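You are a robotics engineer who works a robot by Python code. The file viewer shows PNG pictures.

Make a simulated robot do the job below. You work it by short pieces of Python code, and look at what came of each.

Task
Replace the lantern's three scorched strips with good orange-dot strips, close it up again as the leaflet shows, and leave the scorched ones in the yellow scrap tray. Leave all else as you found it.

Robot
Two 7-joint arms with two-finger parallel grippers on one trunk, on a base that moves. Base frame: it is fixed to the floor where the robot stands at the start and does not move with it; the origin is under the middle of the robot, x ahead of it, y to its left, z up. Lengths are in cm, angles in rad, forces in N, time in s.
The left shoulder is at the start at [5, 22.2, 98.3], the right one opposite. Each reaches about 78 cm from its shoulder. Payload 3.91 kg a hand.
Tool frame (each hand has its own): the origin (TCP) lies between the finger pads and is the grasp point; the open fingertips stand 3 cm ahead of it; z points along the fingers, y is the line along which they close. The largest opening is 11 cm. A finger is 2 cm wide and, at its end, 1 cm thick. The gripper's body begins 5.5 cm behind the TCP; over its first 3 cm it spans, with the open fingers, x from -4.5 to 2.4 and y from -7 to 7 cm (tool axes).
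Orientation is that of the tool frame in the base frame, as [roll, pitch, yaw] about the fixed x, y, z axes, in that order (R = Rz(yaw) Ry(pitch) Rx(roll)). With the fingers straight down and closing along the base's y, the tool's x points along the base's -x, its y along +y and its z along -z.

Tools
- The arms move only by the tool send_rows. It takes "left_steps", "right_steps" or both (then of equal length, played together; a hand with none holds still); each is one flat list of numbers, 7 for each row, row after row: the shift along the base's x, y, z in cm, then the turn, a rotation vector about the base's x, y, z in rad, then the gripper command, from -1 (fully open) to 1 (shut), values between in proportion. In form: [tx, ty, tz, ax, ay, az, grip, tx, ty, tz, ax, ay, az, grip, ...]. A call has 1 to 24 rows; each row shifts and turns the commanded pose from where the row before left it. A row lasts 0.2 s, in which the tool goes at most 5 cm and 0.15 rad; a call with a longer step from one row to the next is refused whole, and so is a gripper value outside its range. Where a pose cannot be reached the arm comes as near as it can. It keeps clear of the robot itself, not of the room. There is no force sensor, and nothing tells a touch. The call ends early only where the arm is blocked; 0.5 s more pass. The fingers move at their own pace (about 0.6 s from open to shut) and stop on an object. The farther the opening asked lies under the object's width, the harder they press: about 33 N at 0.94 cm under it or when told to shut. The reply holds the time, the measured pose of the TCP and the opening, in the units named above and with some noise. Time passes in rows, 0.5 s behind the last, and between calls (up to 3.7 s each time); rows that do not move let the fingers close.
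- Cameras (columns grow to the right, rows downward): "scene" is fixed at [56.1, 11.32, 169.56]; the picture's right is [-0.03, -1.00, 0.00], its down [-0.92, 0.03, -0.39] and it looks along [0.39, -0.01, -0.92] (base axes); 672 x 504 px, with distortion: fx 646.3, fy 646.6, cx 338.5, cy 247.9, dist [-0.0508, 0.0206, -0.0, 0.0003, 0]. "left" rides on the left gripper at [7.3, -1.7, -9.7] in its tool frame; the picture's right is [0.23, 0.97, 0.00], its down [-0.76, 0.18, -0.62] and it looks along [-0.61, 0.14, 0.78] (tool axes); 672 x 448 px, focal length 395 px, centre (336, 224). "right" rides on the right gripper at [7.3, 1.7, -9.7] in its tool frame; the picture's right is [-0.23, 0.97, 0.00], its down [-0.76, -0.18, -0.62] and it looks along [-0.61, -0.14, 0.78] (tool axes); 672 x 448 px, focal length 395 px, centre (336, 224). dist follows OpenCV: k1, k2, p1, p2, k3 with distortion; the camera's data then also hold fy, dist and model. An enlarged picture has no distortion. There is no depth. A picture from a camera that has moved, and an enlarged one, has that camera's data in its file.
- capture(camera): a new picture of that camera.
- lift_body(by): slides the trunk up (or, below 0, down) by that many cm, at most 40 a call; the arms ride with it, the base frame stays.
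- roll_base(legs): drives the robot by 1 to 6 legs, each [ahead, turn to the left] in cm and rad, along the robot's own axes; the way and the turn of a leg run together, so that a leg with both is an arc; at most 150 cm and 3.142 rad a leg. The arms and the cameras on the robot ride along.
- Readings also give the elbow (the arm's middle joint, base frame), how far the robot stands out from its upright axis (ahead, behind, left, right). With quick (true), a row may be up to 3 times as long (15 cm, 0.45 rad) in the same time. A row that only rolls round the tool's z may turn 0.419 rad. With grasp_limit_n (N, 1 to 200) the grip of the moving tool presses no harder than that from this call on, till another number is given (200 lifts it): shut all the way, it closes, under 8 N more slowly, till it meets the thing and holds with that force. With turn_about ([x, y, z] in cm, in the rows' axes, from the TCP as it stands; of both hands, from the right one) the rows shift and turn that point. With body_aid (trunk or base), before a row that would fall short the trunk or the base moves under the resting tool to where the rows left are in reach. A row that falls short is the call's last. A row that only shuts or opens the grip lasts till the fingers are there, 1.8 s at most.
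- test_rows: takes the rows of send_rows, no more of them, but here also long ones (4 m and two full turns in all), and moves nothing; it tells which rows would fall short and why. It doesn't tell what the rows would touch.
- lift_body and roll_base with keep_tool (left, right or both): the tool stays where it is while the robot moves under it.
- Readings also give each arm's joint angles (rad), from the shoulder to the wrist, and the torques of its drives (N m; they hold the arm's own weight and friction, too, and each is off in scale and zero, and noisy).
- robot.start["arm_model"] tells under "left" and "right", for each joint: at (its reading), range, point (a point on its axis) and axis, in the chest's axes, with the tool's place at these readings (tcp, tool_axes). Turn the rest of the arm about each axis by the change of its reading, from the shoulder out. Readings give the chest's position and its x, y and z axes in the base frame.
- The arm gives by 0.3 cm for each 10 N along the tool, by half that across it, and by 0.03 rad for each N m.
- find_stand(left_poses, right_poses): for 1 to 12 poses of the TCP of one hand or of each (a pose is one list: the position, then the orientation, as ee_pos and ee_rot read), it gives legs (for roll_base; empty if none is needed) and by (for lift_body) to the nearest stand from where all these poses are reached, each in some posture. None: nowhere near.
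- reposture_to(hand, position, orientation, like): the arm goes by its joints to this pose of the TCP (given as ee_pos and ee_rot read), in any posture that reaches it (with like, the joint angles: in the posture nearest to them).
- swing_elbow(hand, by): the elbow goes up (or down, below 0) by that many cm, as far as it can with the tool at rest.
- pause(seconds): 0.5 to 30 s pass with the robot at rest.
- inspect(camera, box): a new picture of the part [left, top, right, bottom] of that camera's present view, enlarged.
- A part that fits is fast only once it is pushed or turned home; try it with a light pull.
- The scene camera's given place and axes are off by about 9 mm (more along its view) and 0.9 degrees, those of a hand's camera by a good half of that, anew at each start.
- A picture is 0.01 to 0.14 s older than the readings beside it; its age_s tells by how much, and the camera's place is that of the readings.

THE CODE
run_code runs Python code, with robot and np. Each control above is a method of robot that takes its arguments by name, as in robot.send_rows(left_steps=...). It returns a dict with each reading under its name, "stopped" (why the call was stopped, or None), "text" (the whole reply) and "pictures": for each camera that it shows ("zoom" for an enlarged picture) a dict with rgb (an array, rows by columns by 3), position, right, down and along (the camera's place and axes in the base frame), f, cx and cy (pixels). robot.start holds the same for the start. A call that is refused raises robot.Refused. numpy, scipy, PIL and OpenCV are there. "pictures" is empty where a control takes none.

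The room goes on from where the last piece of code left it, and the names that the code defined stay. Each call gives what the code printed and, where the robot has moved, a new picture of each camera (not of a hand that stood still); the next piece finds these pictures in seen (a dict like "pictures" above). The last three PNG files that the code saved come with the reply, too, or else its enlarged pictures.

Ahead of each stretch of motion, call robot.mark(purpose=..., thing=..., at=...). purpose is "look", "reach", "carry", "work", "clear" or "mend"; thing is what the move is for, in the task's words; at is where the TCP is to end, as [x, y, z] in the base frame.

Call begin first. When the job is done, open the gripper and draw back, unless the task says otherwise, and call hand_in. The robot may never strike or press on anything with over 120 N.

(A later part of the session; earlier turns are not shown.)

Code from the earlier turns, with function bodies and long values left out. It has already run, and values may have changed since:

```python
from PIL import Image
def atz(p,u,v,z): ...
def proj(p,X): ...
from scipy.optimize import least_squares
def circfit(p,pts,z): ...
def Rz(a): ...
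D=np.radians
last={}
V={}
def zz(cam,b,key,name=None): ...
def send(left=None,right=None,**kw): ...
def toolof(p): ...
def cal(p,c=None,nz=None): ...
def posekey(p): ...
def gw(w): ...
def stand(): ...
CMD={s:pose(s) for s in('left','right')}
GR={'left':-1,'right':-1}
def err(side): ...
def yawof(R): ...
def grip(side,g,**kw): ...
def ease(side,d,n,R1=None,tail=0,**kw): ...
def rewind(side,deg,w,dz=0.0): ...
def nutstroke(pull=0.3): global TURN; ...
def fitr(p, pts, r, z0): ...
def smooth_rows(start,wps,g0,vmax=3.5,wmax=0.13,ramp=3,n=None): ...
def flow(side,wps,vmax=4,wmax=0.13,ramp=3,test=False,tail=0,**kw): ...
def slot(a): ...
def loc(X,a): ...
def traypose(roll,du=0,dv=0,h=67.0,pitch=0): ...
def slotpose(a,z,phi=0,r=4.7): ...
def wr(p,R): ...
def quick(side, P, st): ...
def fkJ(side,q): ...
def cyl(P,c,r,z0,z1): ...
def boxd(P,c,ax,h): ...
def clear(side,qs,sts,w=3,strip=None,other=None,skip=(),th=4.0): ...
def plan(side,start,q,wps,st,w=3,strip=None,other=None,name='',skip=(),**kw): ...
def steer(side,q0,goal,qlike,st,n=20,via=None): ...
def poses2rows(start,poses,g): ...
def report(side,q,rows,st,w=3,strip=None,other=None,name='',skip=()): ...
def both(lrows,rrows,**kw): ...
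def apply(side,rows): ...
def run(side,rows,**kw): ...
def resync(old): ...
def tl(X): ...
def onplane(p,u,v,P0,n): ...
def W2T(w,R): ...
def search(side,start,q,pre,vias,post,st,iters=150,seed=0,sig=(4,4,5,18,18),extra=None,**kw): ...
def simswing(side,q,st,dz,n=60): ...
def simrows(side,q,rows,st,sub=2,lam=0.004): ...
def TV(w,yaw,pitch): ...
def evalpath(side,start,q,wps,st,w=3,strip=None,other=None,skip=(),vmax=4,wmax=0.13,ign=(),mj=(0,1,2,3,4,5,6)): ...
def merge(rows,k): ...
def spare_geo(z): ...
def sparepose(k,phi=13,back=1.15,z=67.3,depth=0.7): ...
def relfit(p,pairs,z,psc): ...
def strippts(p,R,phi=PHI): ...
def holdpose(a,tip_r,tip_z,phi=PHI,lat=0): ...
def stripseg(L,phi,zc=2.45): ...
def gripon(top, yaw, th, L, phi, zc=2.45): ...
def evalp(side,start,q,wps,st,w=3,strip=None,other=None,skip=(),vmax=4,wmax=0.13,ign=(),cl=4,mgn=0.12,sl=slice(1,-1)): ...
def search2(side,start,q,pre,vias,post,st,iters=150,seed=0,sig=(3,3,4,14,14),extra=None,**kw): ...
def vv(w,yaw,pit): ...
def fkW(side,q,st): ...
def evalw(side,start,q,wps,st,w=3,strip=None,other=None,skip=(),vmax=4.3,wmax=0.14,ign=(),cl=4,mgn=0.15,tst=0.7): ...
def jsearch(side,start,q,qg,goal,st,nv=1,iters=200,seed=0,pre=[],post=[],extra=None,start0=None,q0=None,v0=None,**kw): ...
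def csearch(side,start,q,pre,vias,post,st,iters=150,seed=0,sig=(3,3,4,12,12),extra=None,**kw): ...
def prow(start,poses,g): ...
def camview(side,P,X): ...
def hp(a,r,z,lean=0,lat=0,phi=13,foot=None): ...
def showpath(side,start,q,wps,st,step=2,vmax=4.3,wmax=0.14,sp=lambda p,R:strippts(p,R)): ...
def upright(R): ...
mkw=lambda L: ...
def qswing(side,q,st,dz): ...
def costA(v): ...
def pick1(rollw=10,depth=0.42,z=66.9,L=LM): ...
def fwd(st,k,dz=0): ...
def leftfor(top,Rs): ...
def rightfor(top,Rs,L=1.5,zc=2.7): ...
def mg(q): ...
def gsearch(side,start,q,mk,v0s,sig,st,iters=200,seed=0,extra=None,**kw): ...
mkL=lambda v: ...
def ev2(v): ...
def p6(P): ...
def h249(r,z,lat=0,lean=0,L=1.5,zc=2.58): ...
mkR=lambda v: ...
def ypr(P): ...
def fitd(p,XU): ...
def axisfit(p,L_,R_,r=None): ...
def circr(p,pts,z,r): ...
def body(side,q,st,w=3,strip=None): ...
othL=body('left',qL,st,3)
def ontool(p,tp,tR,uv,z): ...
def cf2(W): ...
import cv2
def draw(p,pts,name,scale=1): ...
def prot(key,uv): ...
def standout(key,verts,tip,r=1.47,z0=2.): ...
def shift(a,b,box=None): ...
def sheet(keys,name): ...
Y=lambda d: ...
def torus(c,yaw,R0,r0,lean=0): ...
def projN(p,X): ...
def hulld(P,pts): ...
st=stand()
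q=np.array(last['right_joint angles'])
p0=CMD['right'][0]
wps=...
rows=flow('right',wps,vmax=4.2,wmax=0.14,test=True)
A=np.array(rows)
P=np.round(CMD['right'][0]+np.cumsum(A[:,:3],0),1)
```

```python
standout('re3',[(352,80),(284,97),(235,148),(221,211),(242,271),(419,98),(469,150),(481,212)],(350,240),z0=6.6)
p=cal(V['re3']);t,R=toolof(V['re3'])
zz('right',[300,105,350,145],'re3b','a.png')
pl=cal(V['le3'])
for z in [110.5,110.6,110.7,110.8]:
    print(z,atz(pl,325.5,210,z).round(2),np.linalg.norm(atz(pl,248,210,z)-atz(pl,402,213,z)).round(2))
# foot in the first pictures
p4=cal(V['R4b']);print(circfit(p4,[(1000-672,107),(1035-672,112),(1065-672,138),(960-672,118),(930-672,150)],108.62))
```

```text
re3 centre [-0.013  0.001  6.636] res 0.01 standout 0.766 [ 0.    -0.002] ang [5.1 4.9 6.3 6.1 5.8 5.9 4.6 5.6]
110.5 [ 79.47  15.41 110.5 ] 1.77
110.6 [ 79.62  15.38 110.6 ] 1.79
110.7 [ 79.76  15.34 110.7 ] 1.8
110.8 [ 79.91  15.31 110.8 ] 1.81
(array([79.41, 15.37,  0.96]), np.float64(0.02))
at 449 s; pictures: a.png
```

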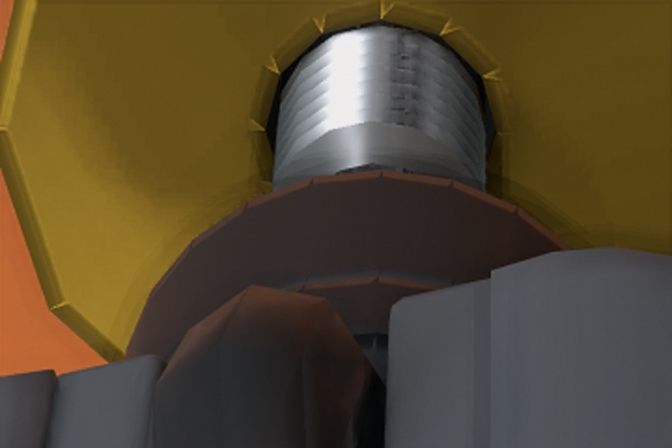

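```python
p=cal(V['re3b']);t,R=toolof(V['re3b'])
pts=[(382,171),(313,178),(248,202),(192,242),(149,296),(126,355),(452,180),(516,208),(568,249)]
for z in [4.4,4.5,4.6,4.7,4.8]:
    W=np.array([ontool(p,t,R,uv,z)[:2] for uv in pts])
    s=least_squares(lambda q:np.linalg.norm(W-q[:2],axis=1)-q[2],[0,0,0.9]);print(z,s.x.round(3),np.abs(s.fun).max().round(3))
# ring silhouette in the hand
zz('right',[285,110,365,230],'re3c','a.png')
# left cam: pose of the right fingers and ring
zz('left',[150,160,230,240],'le3b','b.png')
pl=cal(V['le3b']);tt,RR=toolof(V['re3'])
print(tt,proj(pl,tt+RR@[0,0,4.6]),proj(pl,tt+RR@[1,1.3,3]),proj(pl,tt+RR@[-1,1.3,3]))
```

```text
4.4 [-0.064  0.022  0.87 ] 0.004
4.5 [-0.113  0.008  0.876] 0.004
4.6 [-0.161 -0.007  0.883] 0.004
4.7 [-0.21  -0.021  0.889] 0.004
4.8 [-0.259 -0.036  0.896] 0.004
[ 79.35847581  15.23241393 115.29902381] [307.90318847 114.06815773] [212.73830161 277.2781388 ] [386.65705845 285.72133353]
at 449 s; pictures: a.png, b.png
```

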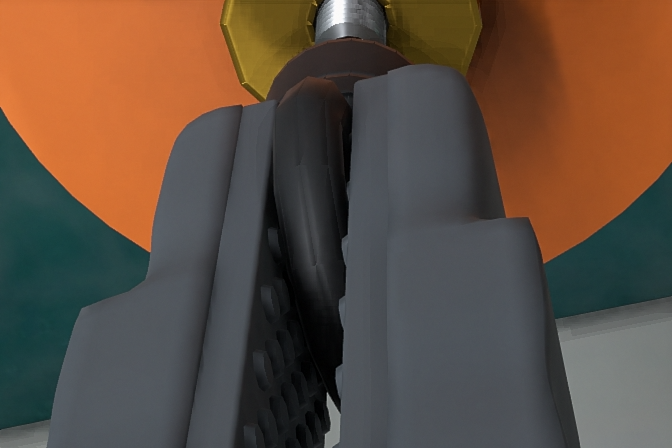

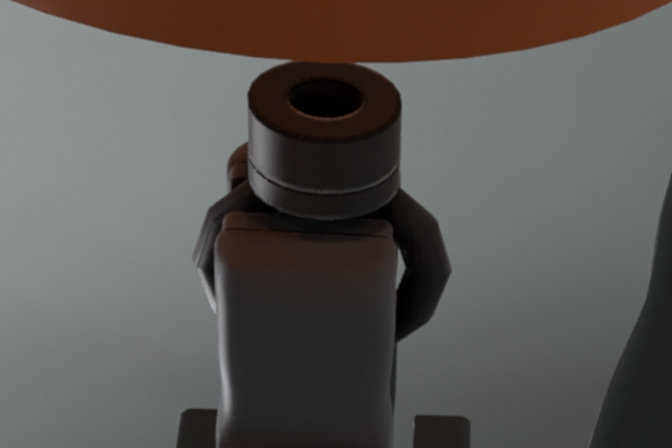

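```python
robot.mark(purpose="carry",thing="ring eye",at=[79.42,15.145,113.2])
rows=[[-0.012,-0.07,-0.15,0,0,0,1],[-0.012,-0.065,-0.3,0,0,0,1],[0,0,-0.3,0,0,0,1],[0,0,-0.2,0,0,0,1],[0,0,-0.2,0,0,0,1],[0,0,-0.2,0,0,0,1],[0,0,-0.15,0,0,0,1]]
r=run('right',rows)
zz('right',[265,60,385,180],'re4','a.png');zz('left',[150,150,230,230],'le4','b.png')
print(toolof(V['re4'])[0])
```

```text
right at [ 79.55  15.13 113.37] err [ 0.13 -0.01 -0.33] [ 0.04  0.2  -0.44] w 0.57 q [1.747, 0.126, -1.515, 1.079, 1.693, -1.723, -0.297] elb [64.83, -9.24, 128.19] tq [12.26, 1.94, 3.52, -0.01, -0.21, 0.22, 0.0]
[ 79.52890064  15.14807021 113.69092511]
at 451 s; pictures: scene, right, a.png, b.png
```

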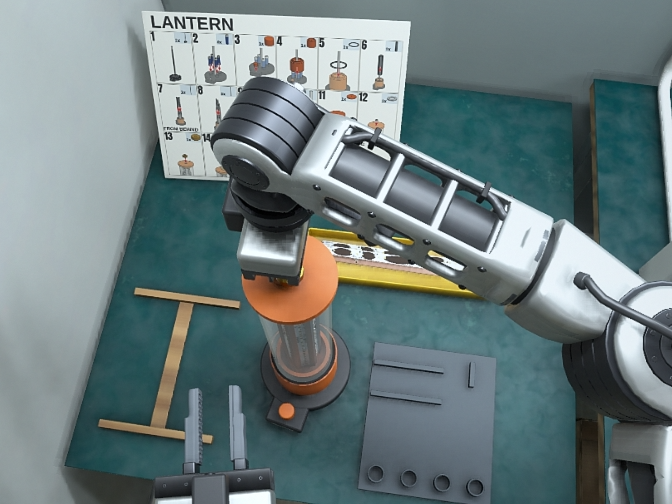

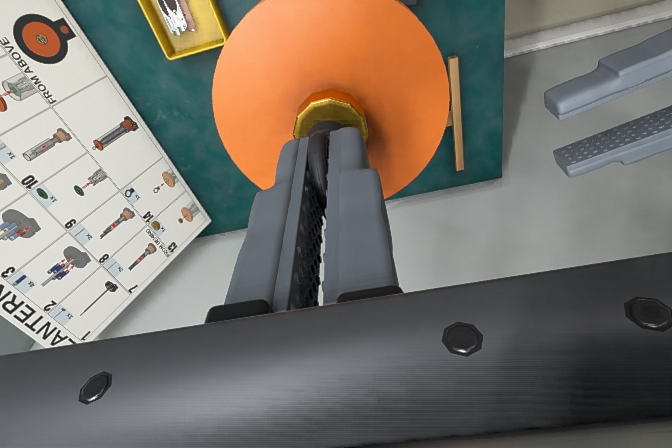

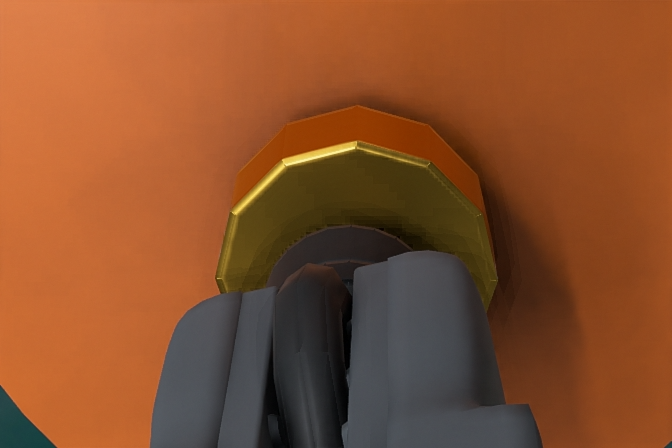

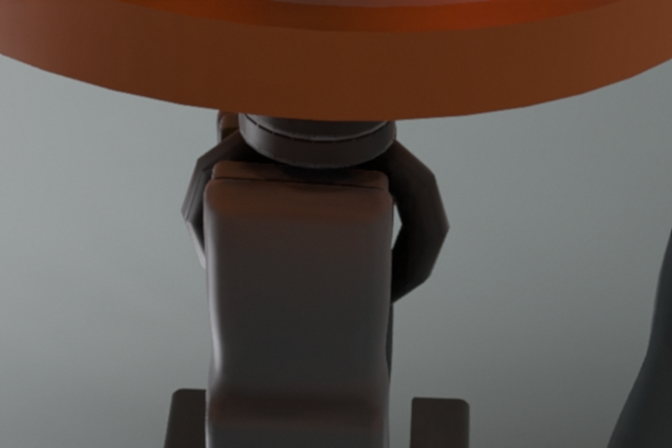

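```python
def nutin(key,verts,z0=5,r=1.47):
    p=cal(V[key]);t,R=toolof(V[key])
    def res(q):
        W=np.array([ontool(p,t,R,uv,q[2])[:2] for uv in verts]);return np.linalg.norm(W-q[:2],axis=1)-r
    s=least_squares(res,[0,0,z0],bounds=([-5,-5,z0-2],[5,5,z0+2]));print(key,'nut in tool',s.x.round(3),np.abs(s.fun).max().round(3))
    # with a regular 12-gon
    def res2(q):
        W=np.array([ontool(p,t,R,uv,q[2])[:2] for uv in verts])-q[:2];a=np.arctan2(W[:,1],W[:,0])
        a=np.round((a-q[3])/(np.pi/6))*np.pi/6+q[3];return (W-r*np.c_[np.cos(a),np.sin(a)]).ravel()
    W=ontool(p,t,R,verts[0],s.x[2])[:2]-s.x[:2]
    s=least_squares(res2,[*s.x,np.arctan2(W[1],W[0])]);print('   12-gon',s.x[:3].round(3),np.abs(s.fun).max().round(3))
nutin('re3',[(352,80),(284,97),(235,148),(221,211),(242,271),(419,98),(469,150),(481,212)],6.6)
nutin('re4',[(358,141),(283,159),(230,212),(216,278),(431,161),(483,214),(497,280)])
```

```text
re3 nut in tool [-0.013  0.001  6.636] 0.01
   12-gon [-0.007  0.007  6.602] 0.017
re4 nut in tool [-0.081  0.071  5.035] 0.003
   12-gon [-0.071  0.077  4.998] 0.013
at 451 s; pictures: none, as the robot has not moved
```

```python
robot.mark(purpose="work",thing="ring eye",at=[79.35,15.1,113.1])
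rows=[[-0.07,-0.045,-0.1,0,0,0,1],[0,0,-0.2,0,0,0,1],[0,0,-0.2,0,0,0,1],[0,0,-0.12,0,0,0,1]]
r=run('right',rows)
zz('right',[265,60,385,180],'re5','a.png');zz('left',[150,150,230,230],'le5','b.png')
print(toolof(V['re5'])[0],CMD['right'][0])
```

```text
right at [ 79.35  15.09 113.29] err [ 0.   -0.01  0.21] [ 0.21 -0.13 -0.55] w 0.57 q [1.74, 0.136, -1.515, 1.1, 1.686, -1.714, -0.286] elb [64.95, -9.42, 128.03] tq [9.04, -0.37, 2.19, 0.33, 0.12, -0.1, -0.04]
[ 79.52961813  15.15928646 113.33091213] [ 79.346  15.1   113.08 ]
at 452 s; pictures: scene, left, a.png, b.png
```

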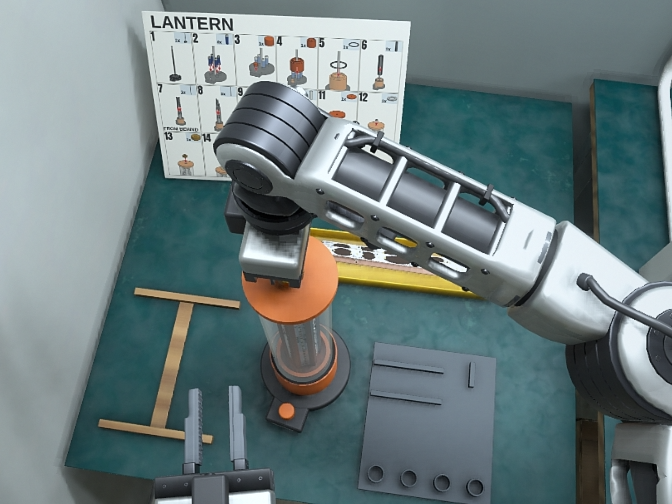

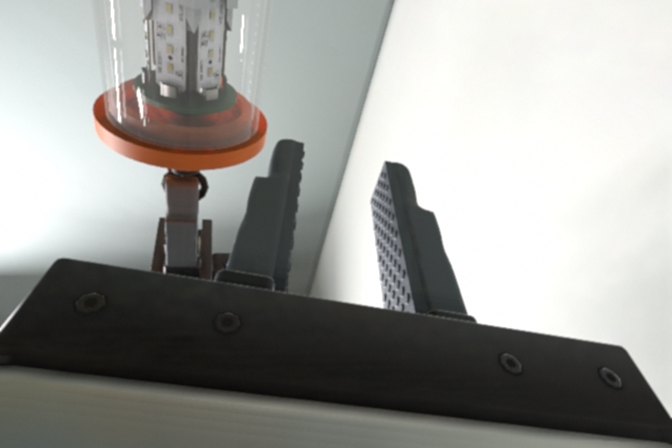

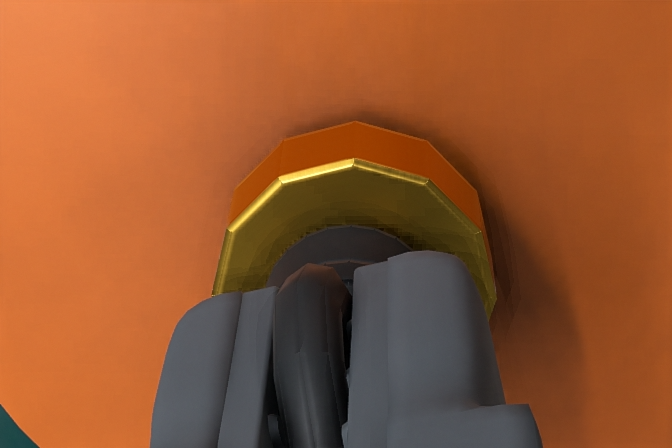

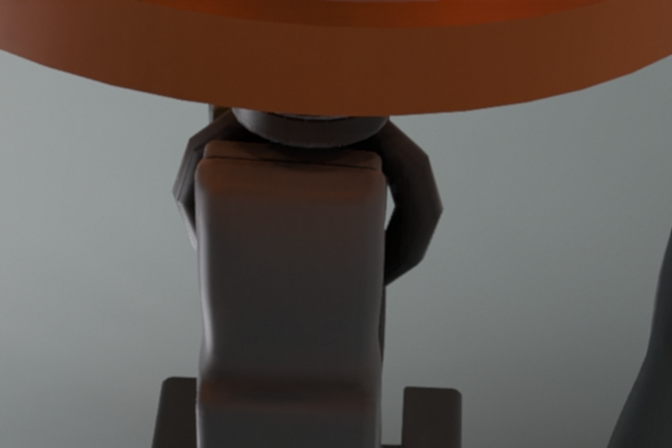

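```python
nutin('re5',[(354,158),(279,176),(226,229),(212,296),(428,178),(481,232),(496,299)],4.7)
# as it sat at the start: barrel's lower edge over the nut
im=np.asarray(V['R4b']['rgb']).astype('float')[10:330,190:470];im=np.clip((im/255)**0.6*255,0,255).astype('uint8')
Image.fromarray(cv2.resize(im,None,fx=3,fy=3,interpolation=cv2.INTER_CUBIC)).save('a.png')
```

```text
re5 nut in tool [-0.146  0.029  4.779] 0.003
   12-gon [-0.13   0.034  4.727] 0.01
at 452 s; pictures: a.png
```

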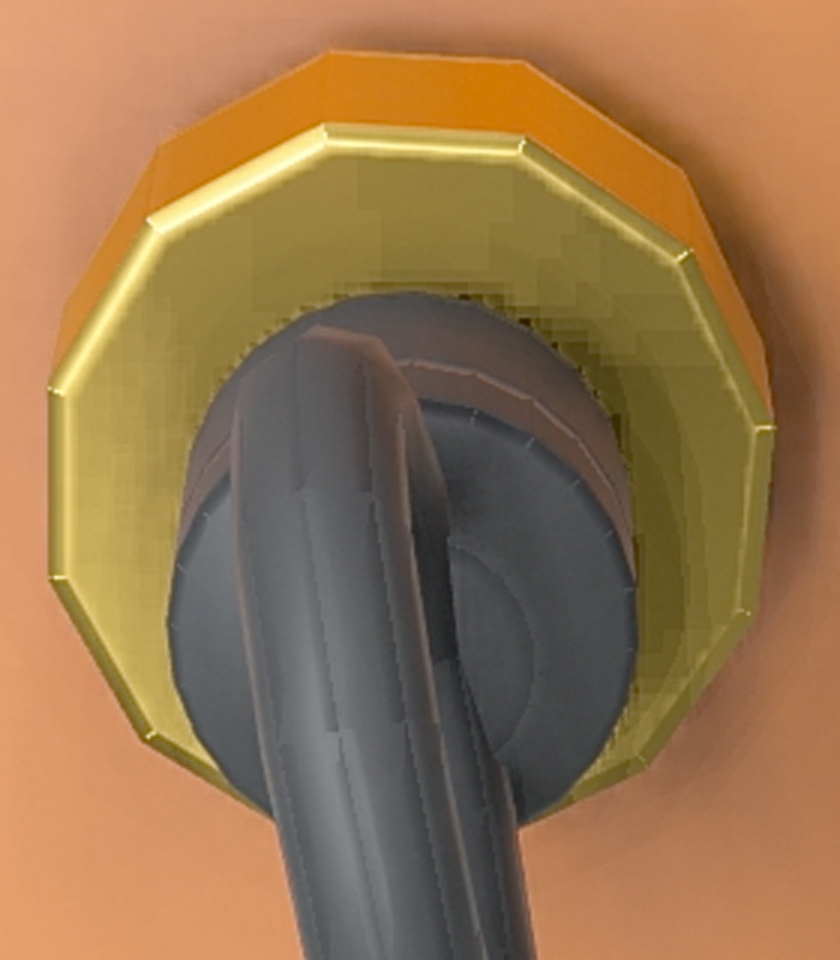

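```python
def gap(key,verts,edge,z0,r=1.47,rb=0.885):
    p=cal(V[key]);t,R=toolof(V[key])
    def res(q):
        W=np.array([ontool(p,t,R,uv,q[2])[:2] for uv in verts]);a=np.linalg.norm(W-q[:2],axis=1)-r
        E=np.array([ontool(p,t,R,uv,q[2]-q[3])[:2] for uv in edge]);b=np.linalg.norm(E-q[:2],axis=1)-rb
        return np.r_[a,b]
    s=least_squares(res,[0,0,z0,0.1],bounds=([-5,-5,z0-2,-1],[5,5,z0+2,2]));print(key,'nut',s.x[:3].round(3),'gap',s.x[3].round(3),np.abs(s.fun).max().round(3))
T=lambda L:[(190+(u+0.5)/3-0.5,10+(v+0.5)/3-0.5) for u,v in L]
gap('R4b',T([(324,124),(525,136),(692,253),(775,428),(753,614),(645,770),(142,740),(49,578),(49,390),(147,219)]),T([(405,291),(345,298),(465,300),(525,326),(580,370),(620,435),(280,330),(215,392)]),9)
EDGE=[(350,225),(321,228),(294,242),(278,260),(380,229),(405,244)]
gap('re5',[(354,158),(279,176),(226,229),(212,296),(428,178),(481,232),(496,299)],EDGE,4.7)
```

```text
R4b nut [0.204 0.16  8.988] gap 0.19 0.012
re5 nut [-0.139  0.02   4.771] gap 0.223 0.024
at 452 s; pictures: none, as the robot has not moved
```

```python
OFF=np.array([-0.14,0.02,0])
def rollax(deg,dz=0.0,step=0.14):
    p,R=CMD['right'];c=p+R@OFF;n=int(np.ceil(abs(D(deg))/step));rows=[];pp_=p
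    for i in range(1,n+1):
        Ri=Rz(D(deg)*i/n)@R;pi=c-Ri@OFF+[0,0,dz*i/n];rows.append([*(pi-pp_),0,0,D(deg)/n,GR['right']]);pp_=pi
    r=send(right=rows);CMD['right']=(pp_,Ri);err('right');return r
yawc=lambda:np.degrees(np.arctan2(CMD['right'][1][1,0],CMD['right'][1][0,0]))
robot.mark(purpose="work",thing="ring eye",at=[79.4,15.3,113.1])
for i in range(3):
    rollax(-48,-0.01);print(yawc())
    if abs(last['right_joint torques'][6])>0.12: break
zz('right',[265,60,385,180],'re6','a.png')
```

```text
right at [ 79.29  15.23 113.16] err [0.05 0.08 0.09] [ 0.08  0.05 -0.17] w 0.57 q [1.763, 0.129, -1.543, 1.091, 1.717, -1.707, 0.543] elb [64.71, -9.39, 128.1] tq [9.64, 0.85, 2.33, -0.19, 0.05, -0.01, 0.04]
-148.0
right at [ 79.17  15.25 113.25] err [-0.04 -0.01  0.19] [ 0.28 -0.38 -0.31] w 0.57 q [1.766, 0.136, -1.562, 1.107, 1.728, -1.681, 1.389] elb [64.71, -9.4, 128.75] tq [8.94, 1.64, 2.19, 0.06, -0.14, -0.22, -0.02]
164.0
right at [ 79.22  15.41 113.22] err [-0.05  0.05  0.17] [ 0.32 -0.39 -0.32] w 0.57 q [1.791, 0.129, -1.597, 1.096, 1.761, -1.663, 2.222] elb [64.48, -9.35, 128.92] tq [9.8, 1.66, 2.35, 0.29, -0.1, 0.04, 0.01]
116.00000000000001
at 456 s; pictures: scene, right, left, a.png
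```

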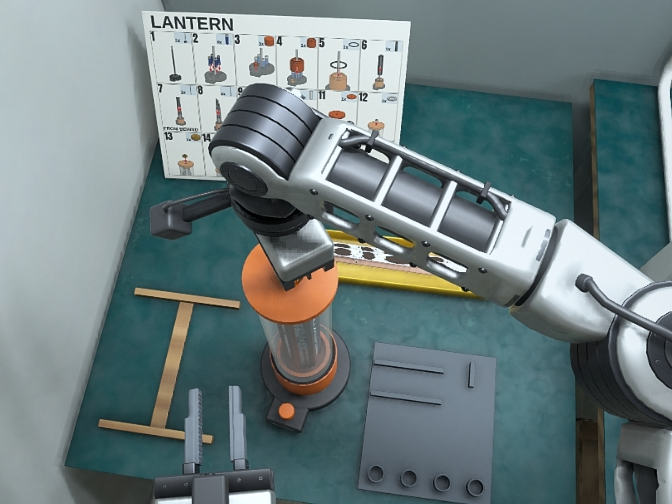

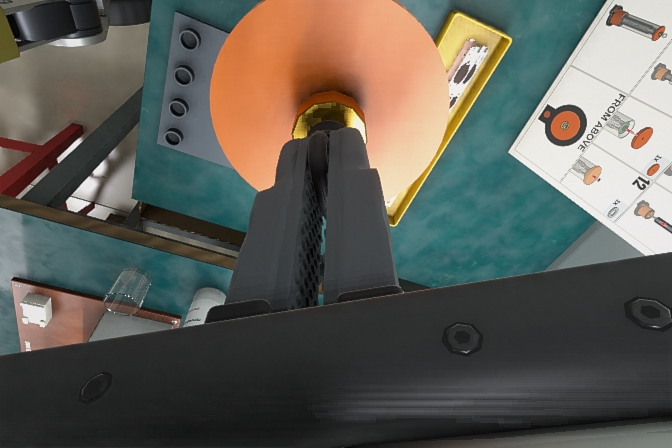

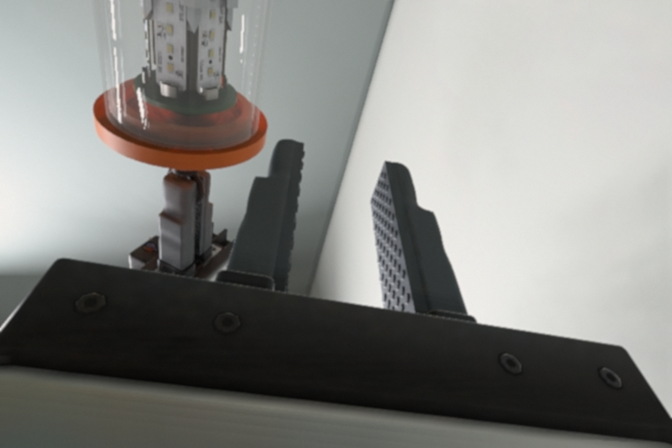

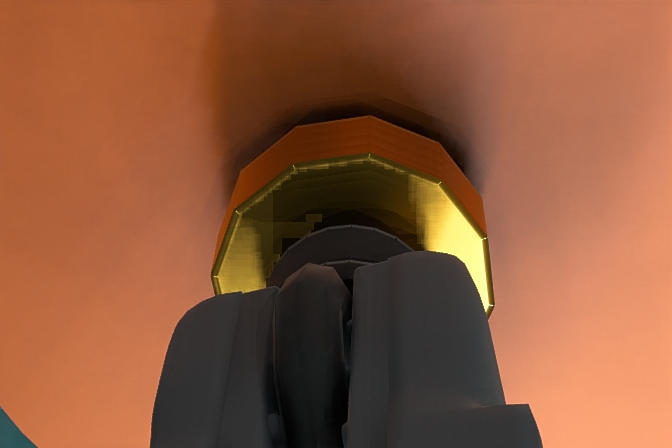

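```python
vv=[(369,153),(293,164),(235,210),(211,276),(441,181),(487,238),(494,305)]
nutin('re6',vv,4.7);gap('re6',vv,EDGE,4.7)
```

```text
re6 nut in tool [-0.102  0.038  4.807] 0.004
   12-gon [-0.107  0.038  4.824] 0.008
re6 nut [-0.092  0.032  4.786] gap 0.352 0.022
at 456 s; pictures: none, as the robot has not moved
```

```python
print({k:(v if np.size(v)<5 else '..') for k,v in V['L5a'].items() if k not in('rgb','tool')})
def crop(k,box,s):
    l,t,r,b=box;im=np.asarray(V[k]['rgb']).astype('float')[t:b,l:r];im=np.clip((im/255)**0.6*255,0,255).astype('uint8')
    return cv2.resize(im,None,fx=s,fy=s,interpolation=cv2.INTER_CUBIC)
Image.fromarray(np.hstack([crop('L5a',(200,0,470,330),2.4),crop('L5b',(200,0,470,330),2.4)])).save('a.png')
Image.fromarray(np.hstack([crop('L6a',(180,0,560,330),1.8),crop('L6b',(180,0,560,330),1.8)])).save('b.png')
for a,b,bx,bn in [('L5a','L5b',(262,205,335,265),(230,270,345,315)),('L6a','L6b',(230,140,430,290),(150,300,440,420))]:
    print(a,b,shift(a,b,bx),shift(a,b,bn))
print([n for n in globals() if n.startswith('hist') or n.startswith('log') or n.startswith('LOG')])
```

```text
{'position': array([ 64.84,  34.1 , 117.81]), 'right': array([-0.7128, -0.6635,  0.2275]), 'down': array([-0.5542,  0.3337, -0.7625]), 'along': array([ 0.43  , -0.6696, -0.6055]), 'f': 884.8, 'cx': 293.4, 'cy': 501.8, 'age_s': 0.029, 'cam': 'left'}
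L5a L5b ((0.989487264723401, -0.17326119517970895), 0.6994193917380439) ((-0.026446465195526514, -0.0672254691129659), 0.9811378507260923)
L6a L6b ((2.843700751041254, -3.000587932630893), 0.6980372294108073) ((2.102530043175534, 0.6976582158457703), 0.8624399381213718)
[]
at 456 s; pictures: a.png, b.png
```

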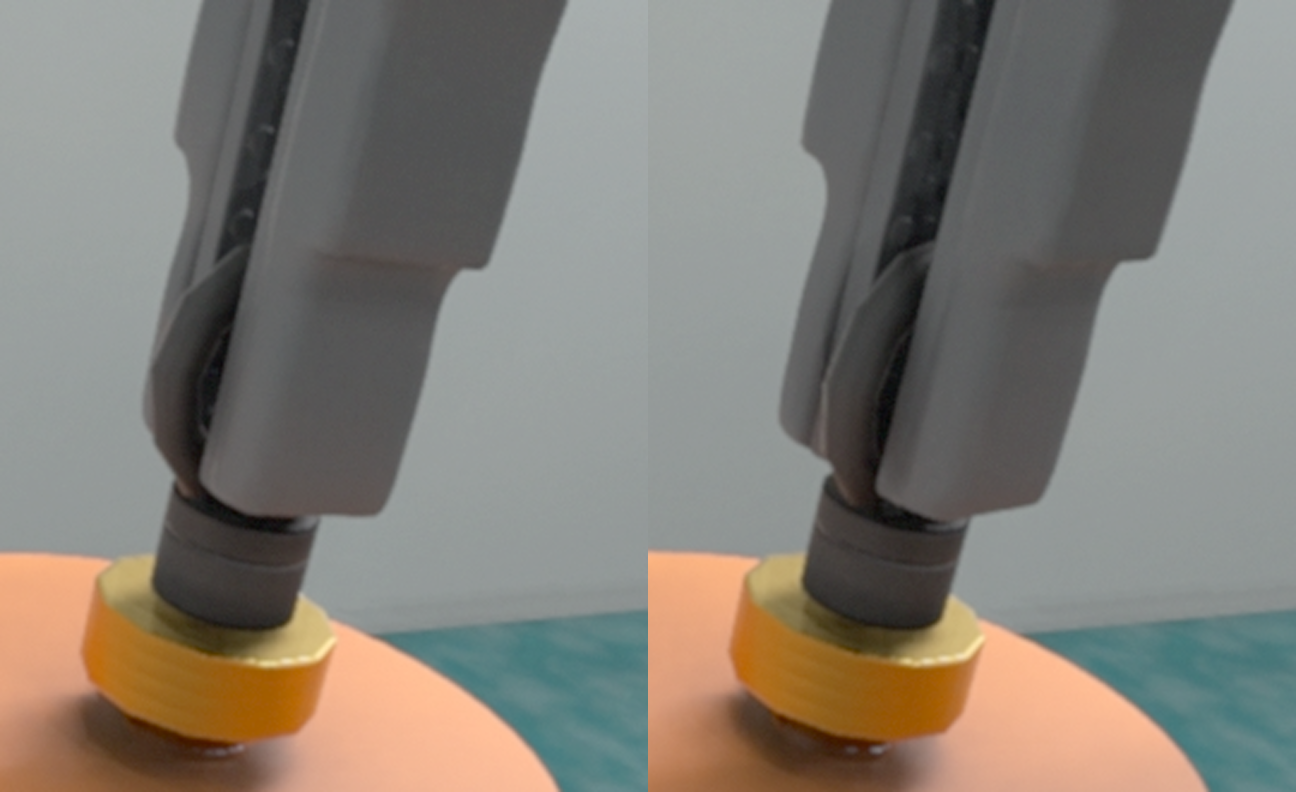

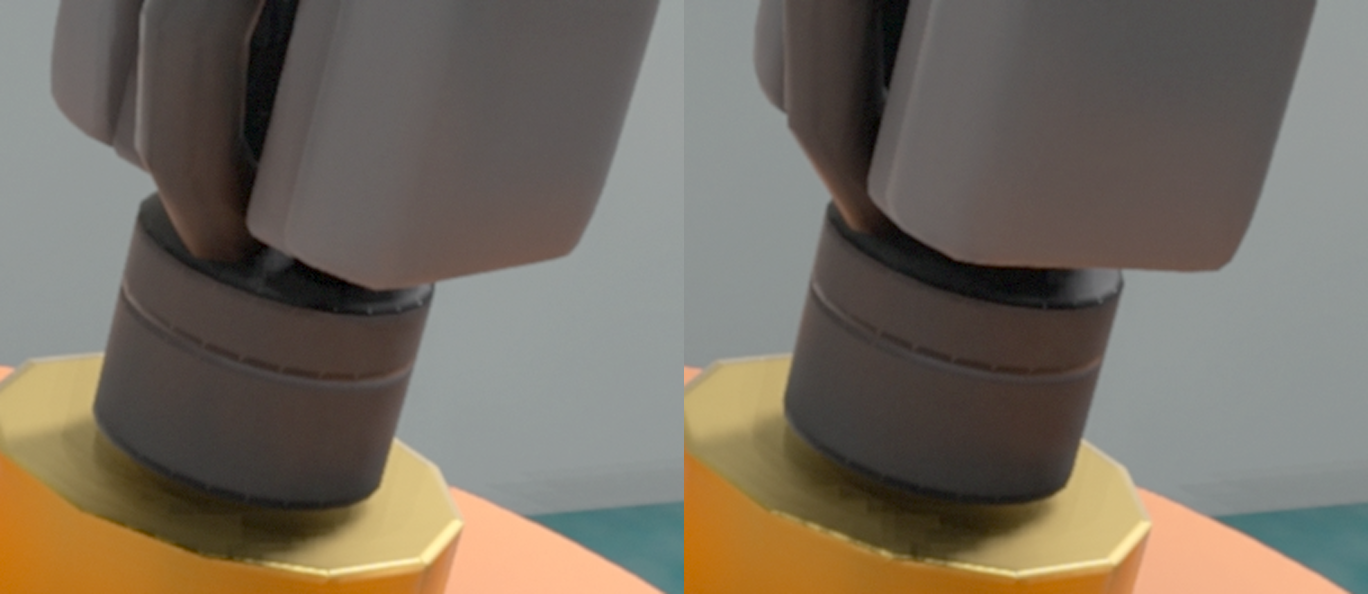

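```python
for d in [-26,-21]:
    rollax(d,-0.01,step=0.12);print(yawc())
    if abs(last['right_joint torques'][6])>0.15: break
zz('right',[265,60,385,180],'re7','a.png');zz('left',[150,150,230,230],'le7','b.png')
```

```text
right at [ 79.28  15.35 113.29] err [-0.05 -0.03  0.25] [ 0.06 -0.26 -0.16] w 0.57 q [1.812, 0.124, -1.635, 1.087, 1.796, -1.648, 2.663] elb [64.45, -9.17, 129.49] tq [10.44, 1.26, 2.07, -0.29, -0.01, -0.42, -0.03]
90.00000000000001
right at [ 79.48  15.44 113.3 ] err [0.1  0.06 0.27] [ 0.19  0.02 -0.53] w 0.57 q [1.888, 0.11, -1.773, 1.075, 1.929, -1.576, 3.005] elb [63.84, -8.79, 131.41] tq [9.55, 0.51, 2.05, -0.85, -0.02, 0.03, 0.01]
69.00000000000001
at 458 s; pictures: scene, right, a.png, b.png
```

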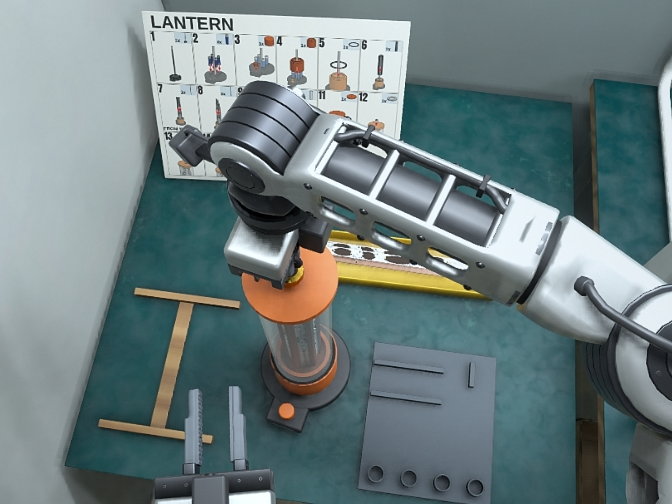

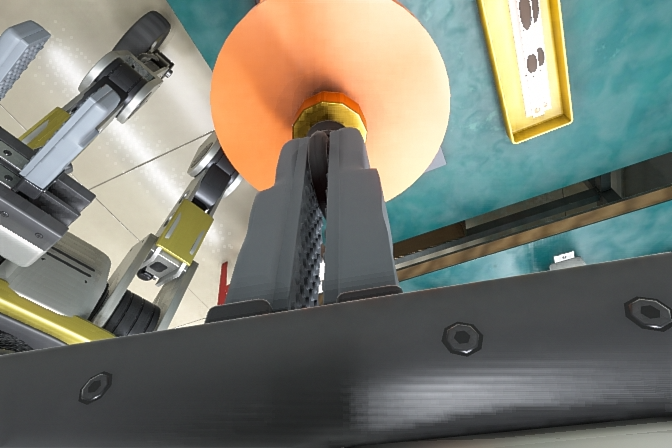

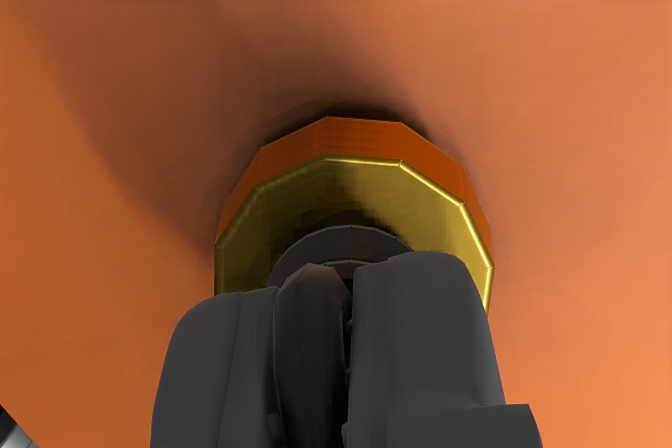

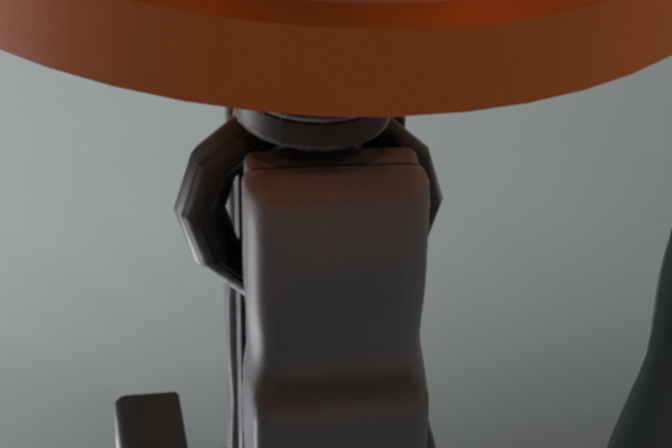

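```python
vv7=[(326,155),(254,186),(215,246),(402,160),(463,203),(494,267)]
nutin('re7',vv7,4.7)
robot.mark(purpose="work",thing="ring eye",at=[79.4,15.38,112.5])
ease('right',[0,0,-0.55],4)
zz('right',[265,60,385,180],'re8','a.png');zz('left',[150,150,230,230],'le8','b.png')
print(shift('le7','le8',(170,115,250,260)),shift('le7','le8',(250,150,440,440)),shift('le7','le8',(0,0,672,110)))
```

```text
re7 nut in tool [-0.078  0.03   4.754] 0.01
   12-gon [-0.095  0.029  4.806] 0.019
right at [ 79.46  15.49 113.3 ] err [0.08 0.11 0.82] [ 0.27 -0.26 -0.53] w 0.57 q [1.885, 0.112, -1.773, 1.079, 1.925, -1.573, 3.007] elb [63.74, -9.28, 131.36] tq [6.59, 1.28, 1.03, 0.14, -0.05, -0.46, -0.06]
((-0.7087557034492917, -11.743298591548239), 0.9895515382289887) ((-0.5228661229335074, -11.040280181604487), 0.4152658450603485) ((-2.2694459740691855, -4.353925279645495), 0.33887592004846645)
at 459 s; pictures: scene, left, a.png, b.png
```

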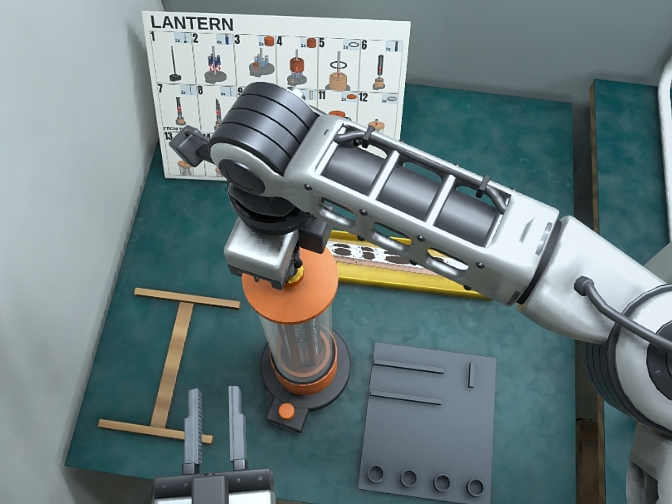

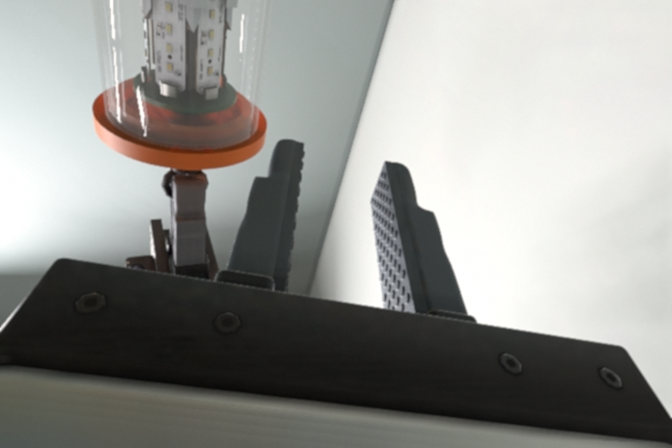

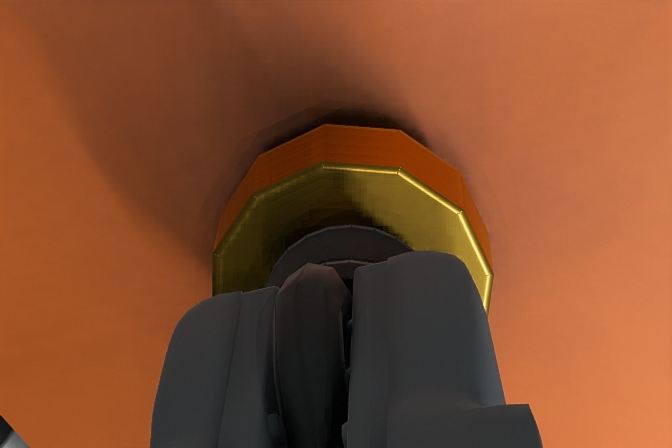

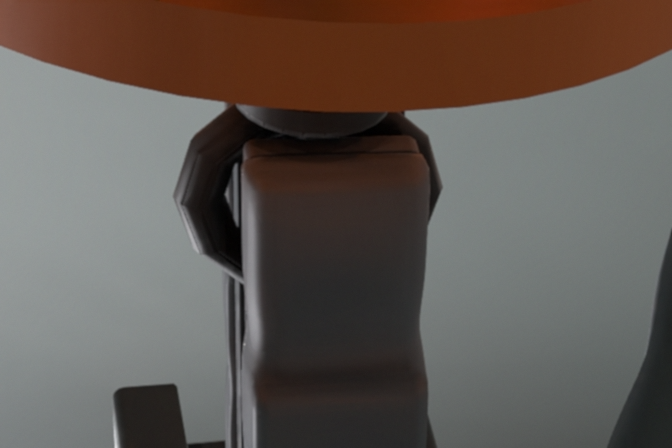

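```python
vv8=[(323,163),(251,195),(212,255),(401,168),(461,210),(493,275)]
nutin('re8',vv8,4.7);gap('re8',vv8,EDGE,4.7);gap('re7',vv7,EDGE,4.7)
robot.mark(purpose="work",thing="ring eye",at=[79.4,15.38,113.55])
ease('right',[0,0,1.05],5)
zz('right',[265,60,385,180],'re9','a.png');zz('left',[150,150,230,230],'le9','b.png')
print(shift('le7','le9',(170,115,250,260)),shift('le7','le9',(0,0,672,110)),CMD['right'][0])
```

```text
re8 nut in tool [-0.1    0.009  4.622] 0.011
   12-gon [-0.112  0.01   4.655] 0.017
re8 nut [-0.106  0.007  4.638] gap 0.162 0.01
re7 nut [-0.076  0.026  4.753] gap 0.352 0.015
right at [ 79.46  15.5  113.3 ] err [ 0.08  0.12 -0.23] [ 0.05 -0.18 -0.36] w 0.57 q [1.888, 0.112, -1.772, 1.084, 1.923, -1.576, 3.011] elb [63.74, -9.28, 131.36] tq [13.34, 2.9, 3.83, -1.37, -0.04, -0.65, -0.01]
((-3.5846210766283733, -0.19901239916407576), 0.9781888538996378) ((-7.394335942714974, 8.180670664818265), 0.28700916431568285) [ 79.38211449  15.37921467 113.53      ]
at 460 s; pictures: scene, left, a.png, b.png
```

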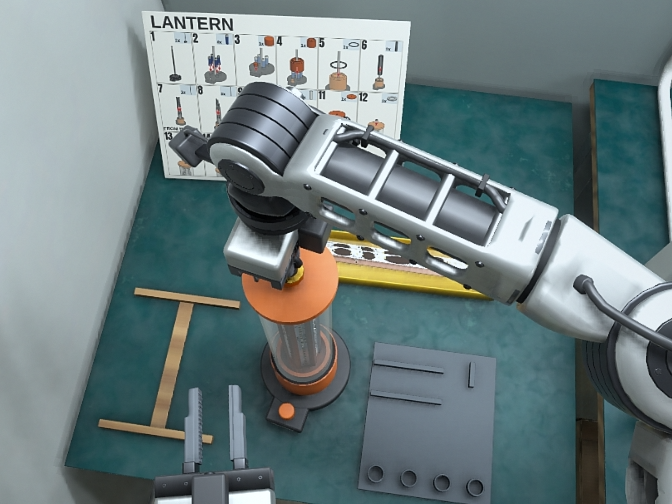

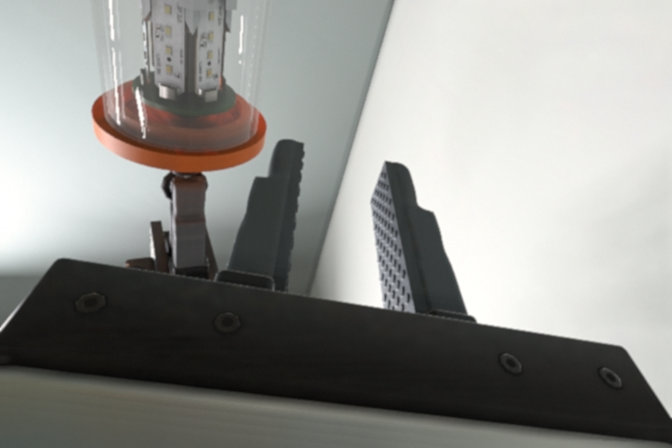

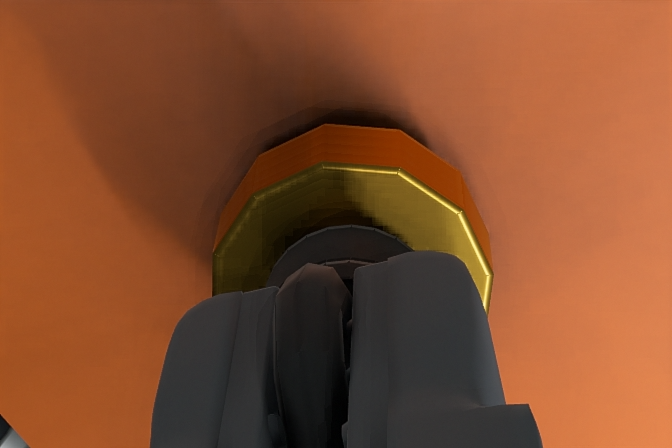

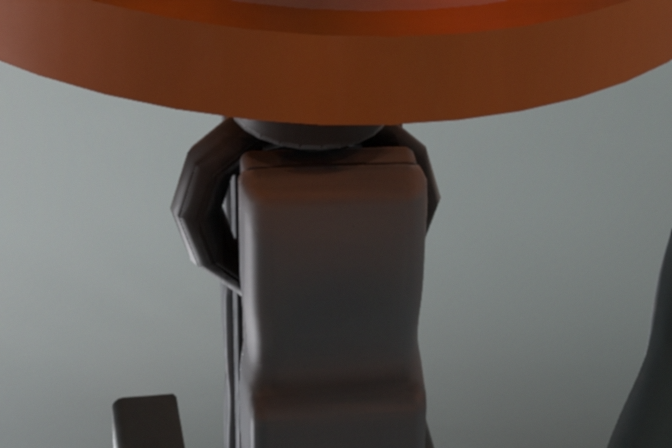

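```python
ease('right',[0,0,0.15],2)
zz('right',[265,60,385,180],'re10','a.png');zz('left',[150,150,230,230],'le10','b.png')
print(shift('re8','re10',(200,110,500,230)),shift('re7','re10',(200,110,500,230)))
```

```text
right at [ 79.46  15.49 113.3 ] err [ 0.08  0.11 -0.38] [ 0.07 -0.13 -0.36] w 0.57 q [1.887, 0.112, -1.772, 1.084, 1.923, -1.576, 3.011] elb [63.74, -9.28, 131.36] tq [15.0, 3.69, 4.67, -2.0, 0.04, -0.55, 0.05]
((-0.08723110068129358, 0.03146656164610562), 0.9642398817274306) ((-1.244509547399872, 7.667898895779253), 0.6588664245605469)
at 461 s; pictures: scene, a.png, b.png
```

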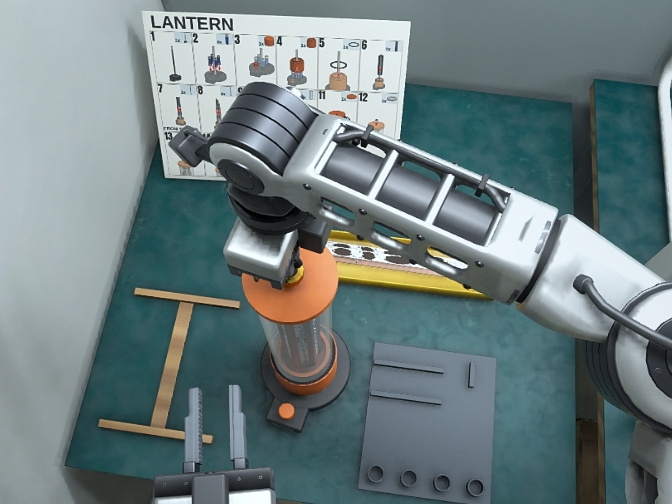

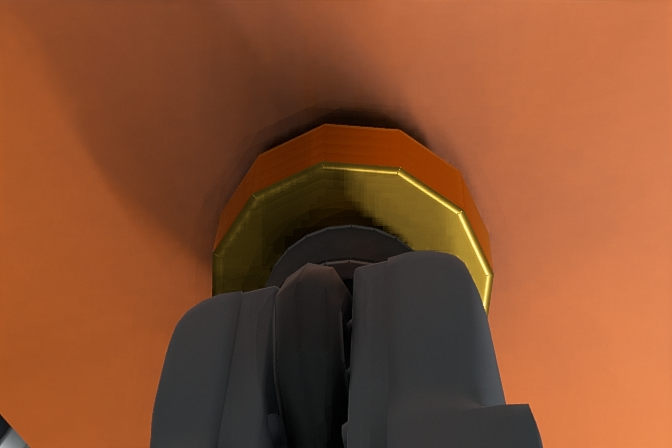

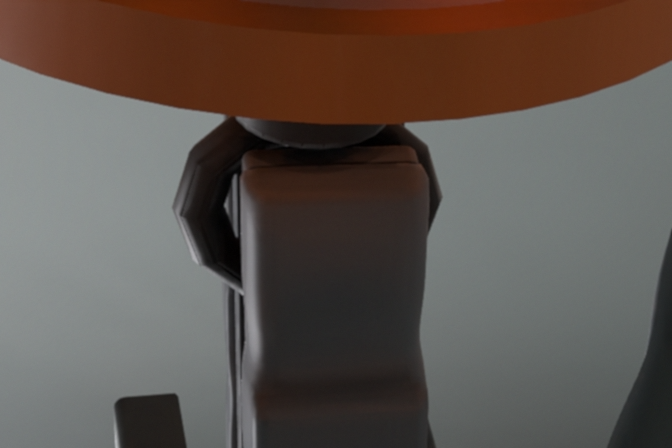

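```python
st=stand();q=np.array(last['right_joint angles']);p0=CMD['right'][0]
wps=[(p0+[0,0,4.3],Y(70)),([75,9,118.5],Y(85)),([66,-3,116],Y(110)),([58,-13,110],Y(135))]
plan('right',CMD['right'],q,wps,st,w=3,other=othL,vmax=4.2,wmax=0.14)
rows=flow('right',wps,vmax=4.2,wmax=0.14,test=True)
A=np.array(rows);P=np.round(CMD['right'][0]+np.cumsum(A[:,:3],0),1);print(P[:6])
```

```text
right 13 rows; end q [ 1.99  1.39 -1.73  2.45  1.81 -1.67  1.99] elb [ 46. -39. 125.] miss 0.0 margin 0.0 j 7 row 0 dq 0.27
    {('core', 'fing'): (4.0, 0)}
13 every row is in reach
[[ 79.4  15.4 114.4]
 [ 79.4  15.4 117.2]
 [ 78.7  14.4 118.3]
 [ 75.9  10.3 118.5]
 [ 73.5   6.9 118.4]
 [ 71.1   3.7 117.9]]
at 461 s; pictures: scene
```

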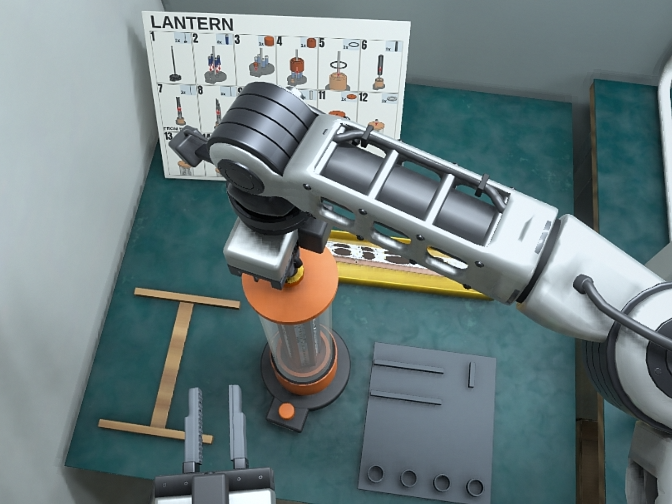

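```python
robot.mark(purpose="clear",thing="ring eye",at=[64,-6,116])
run('right',[[0,0,-0.35,0,0,0,1],[0,0,0,0,0,0,gw(3.5)]])
p0=CMD['right'][0]
wps=[(p0+[0,0,4.7],Y(70),gw(3.5)),([75,9,118.5],Y(85),gw(6)),([64,-6,116],Y(115),gw(6))]
plan('right',CMD['right'],np.array(last['right_joint angles']),wps,st,w=4,other=othL,vmax=4.0,wmax=0.14)
r=flow('right',wps,vmax=4.0,wmax=0.14)
zz('scene',[255,225,325,290],'sfin','a.png');zz('left',[80,0,290,200],'lfin','b.png');zz('scene',[230,220,370,440],'sfin2','c.png')
```

```text
right at [ 79.36  15.2  113.25] err [-0.02 -0.18 -0.08] [ 0.07 -0.13 -0.47] w 3.45 q [1.887, 0.11, -1.77, 1.08, 1.922, -1.578, 3.009] elb [63.74, -9.28, 131.36] tq [11.73, 1.21, 3.83, -1.53, -0.09, 0.14, -0.01]
 right 11 rows; end q [ 2.06  0.99 -1.66  2.14  1.96 -1.69  2.42] elb [ 54. -33. 131.] miss 0.0 margin 0.0 j 7 row 0 dq 0.25
    {}
right at [ 64.03  -6.01 115.72] err [ 0.03 -0.01 -0.28] [-0.25 -0.01 -0.41] w 5.97 q [2.033, 0.997, -1.639, 2.142, 1.953, -1.705, 2.428] elb [54.16, -32.89, 130.12] tq [7.22, -2.32, 3.13, -2.01, -0.01, 0.01, 0.02]
at 465 s; pictures: scene, right, left, a.png, b.png, c.png
```

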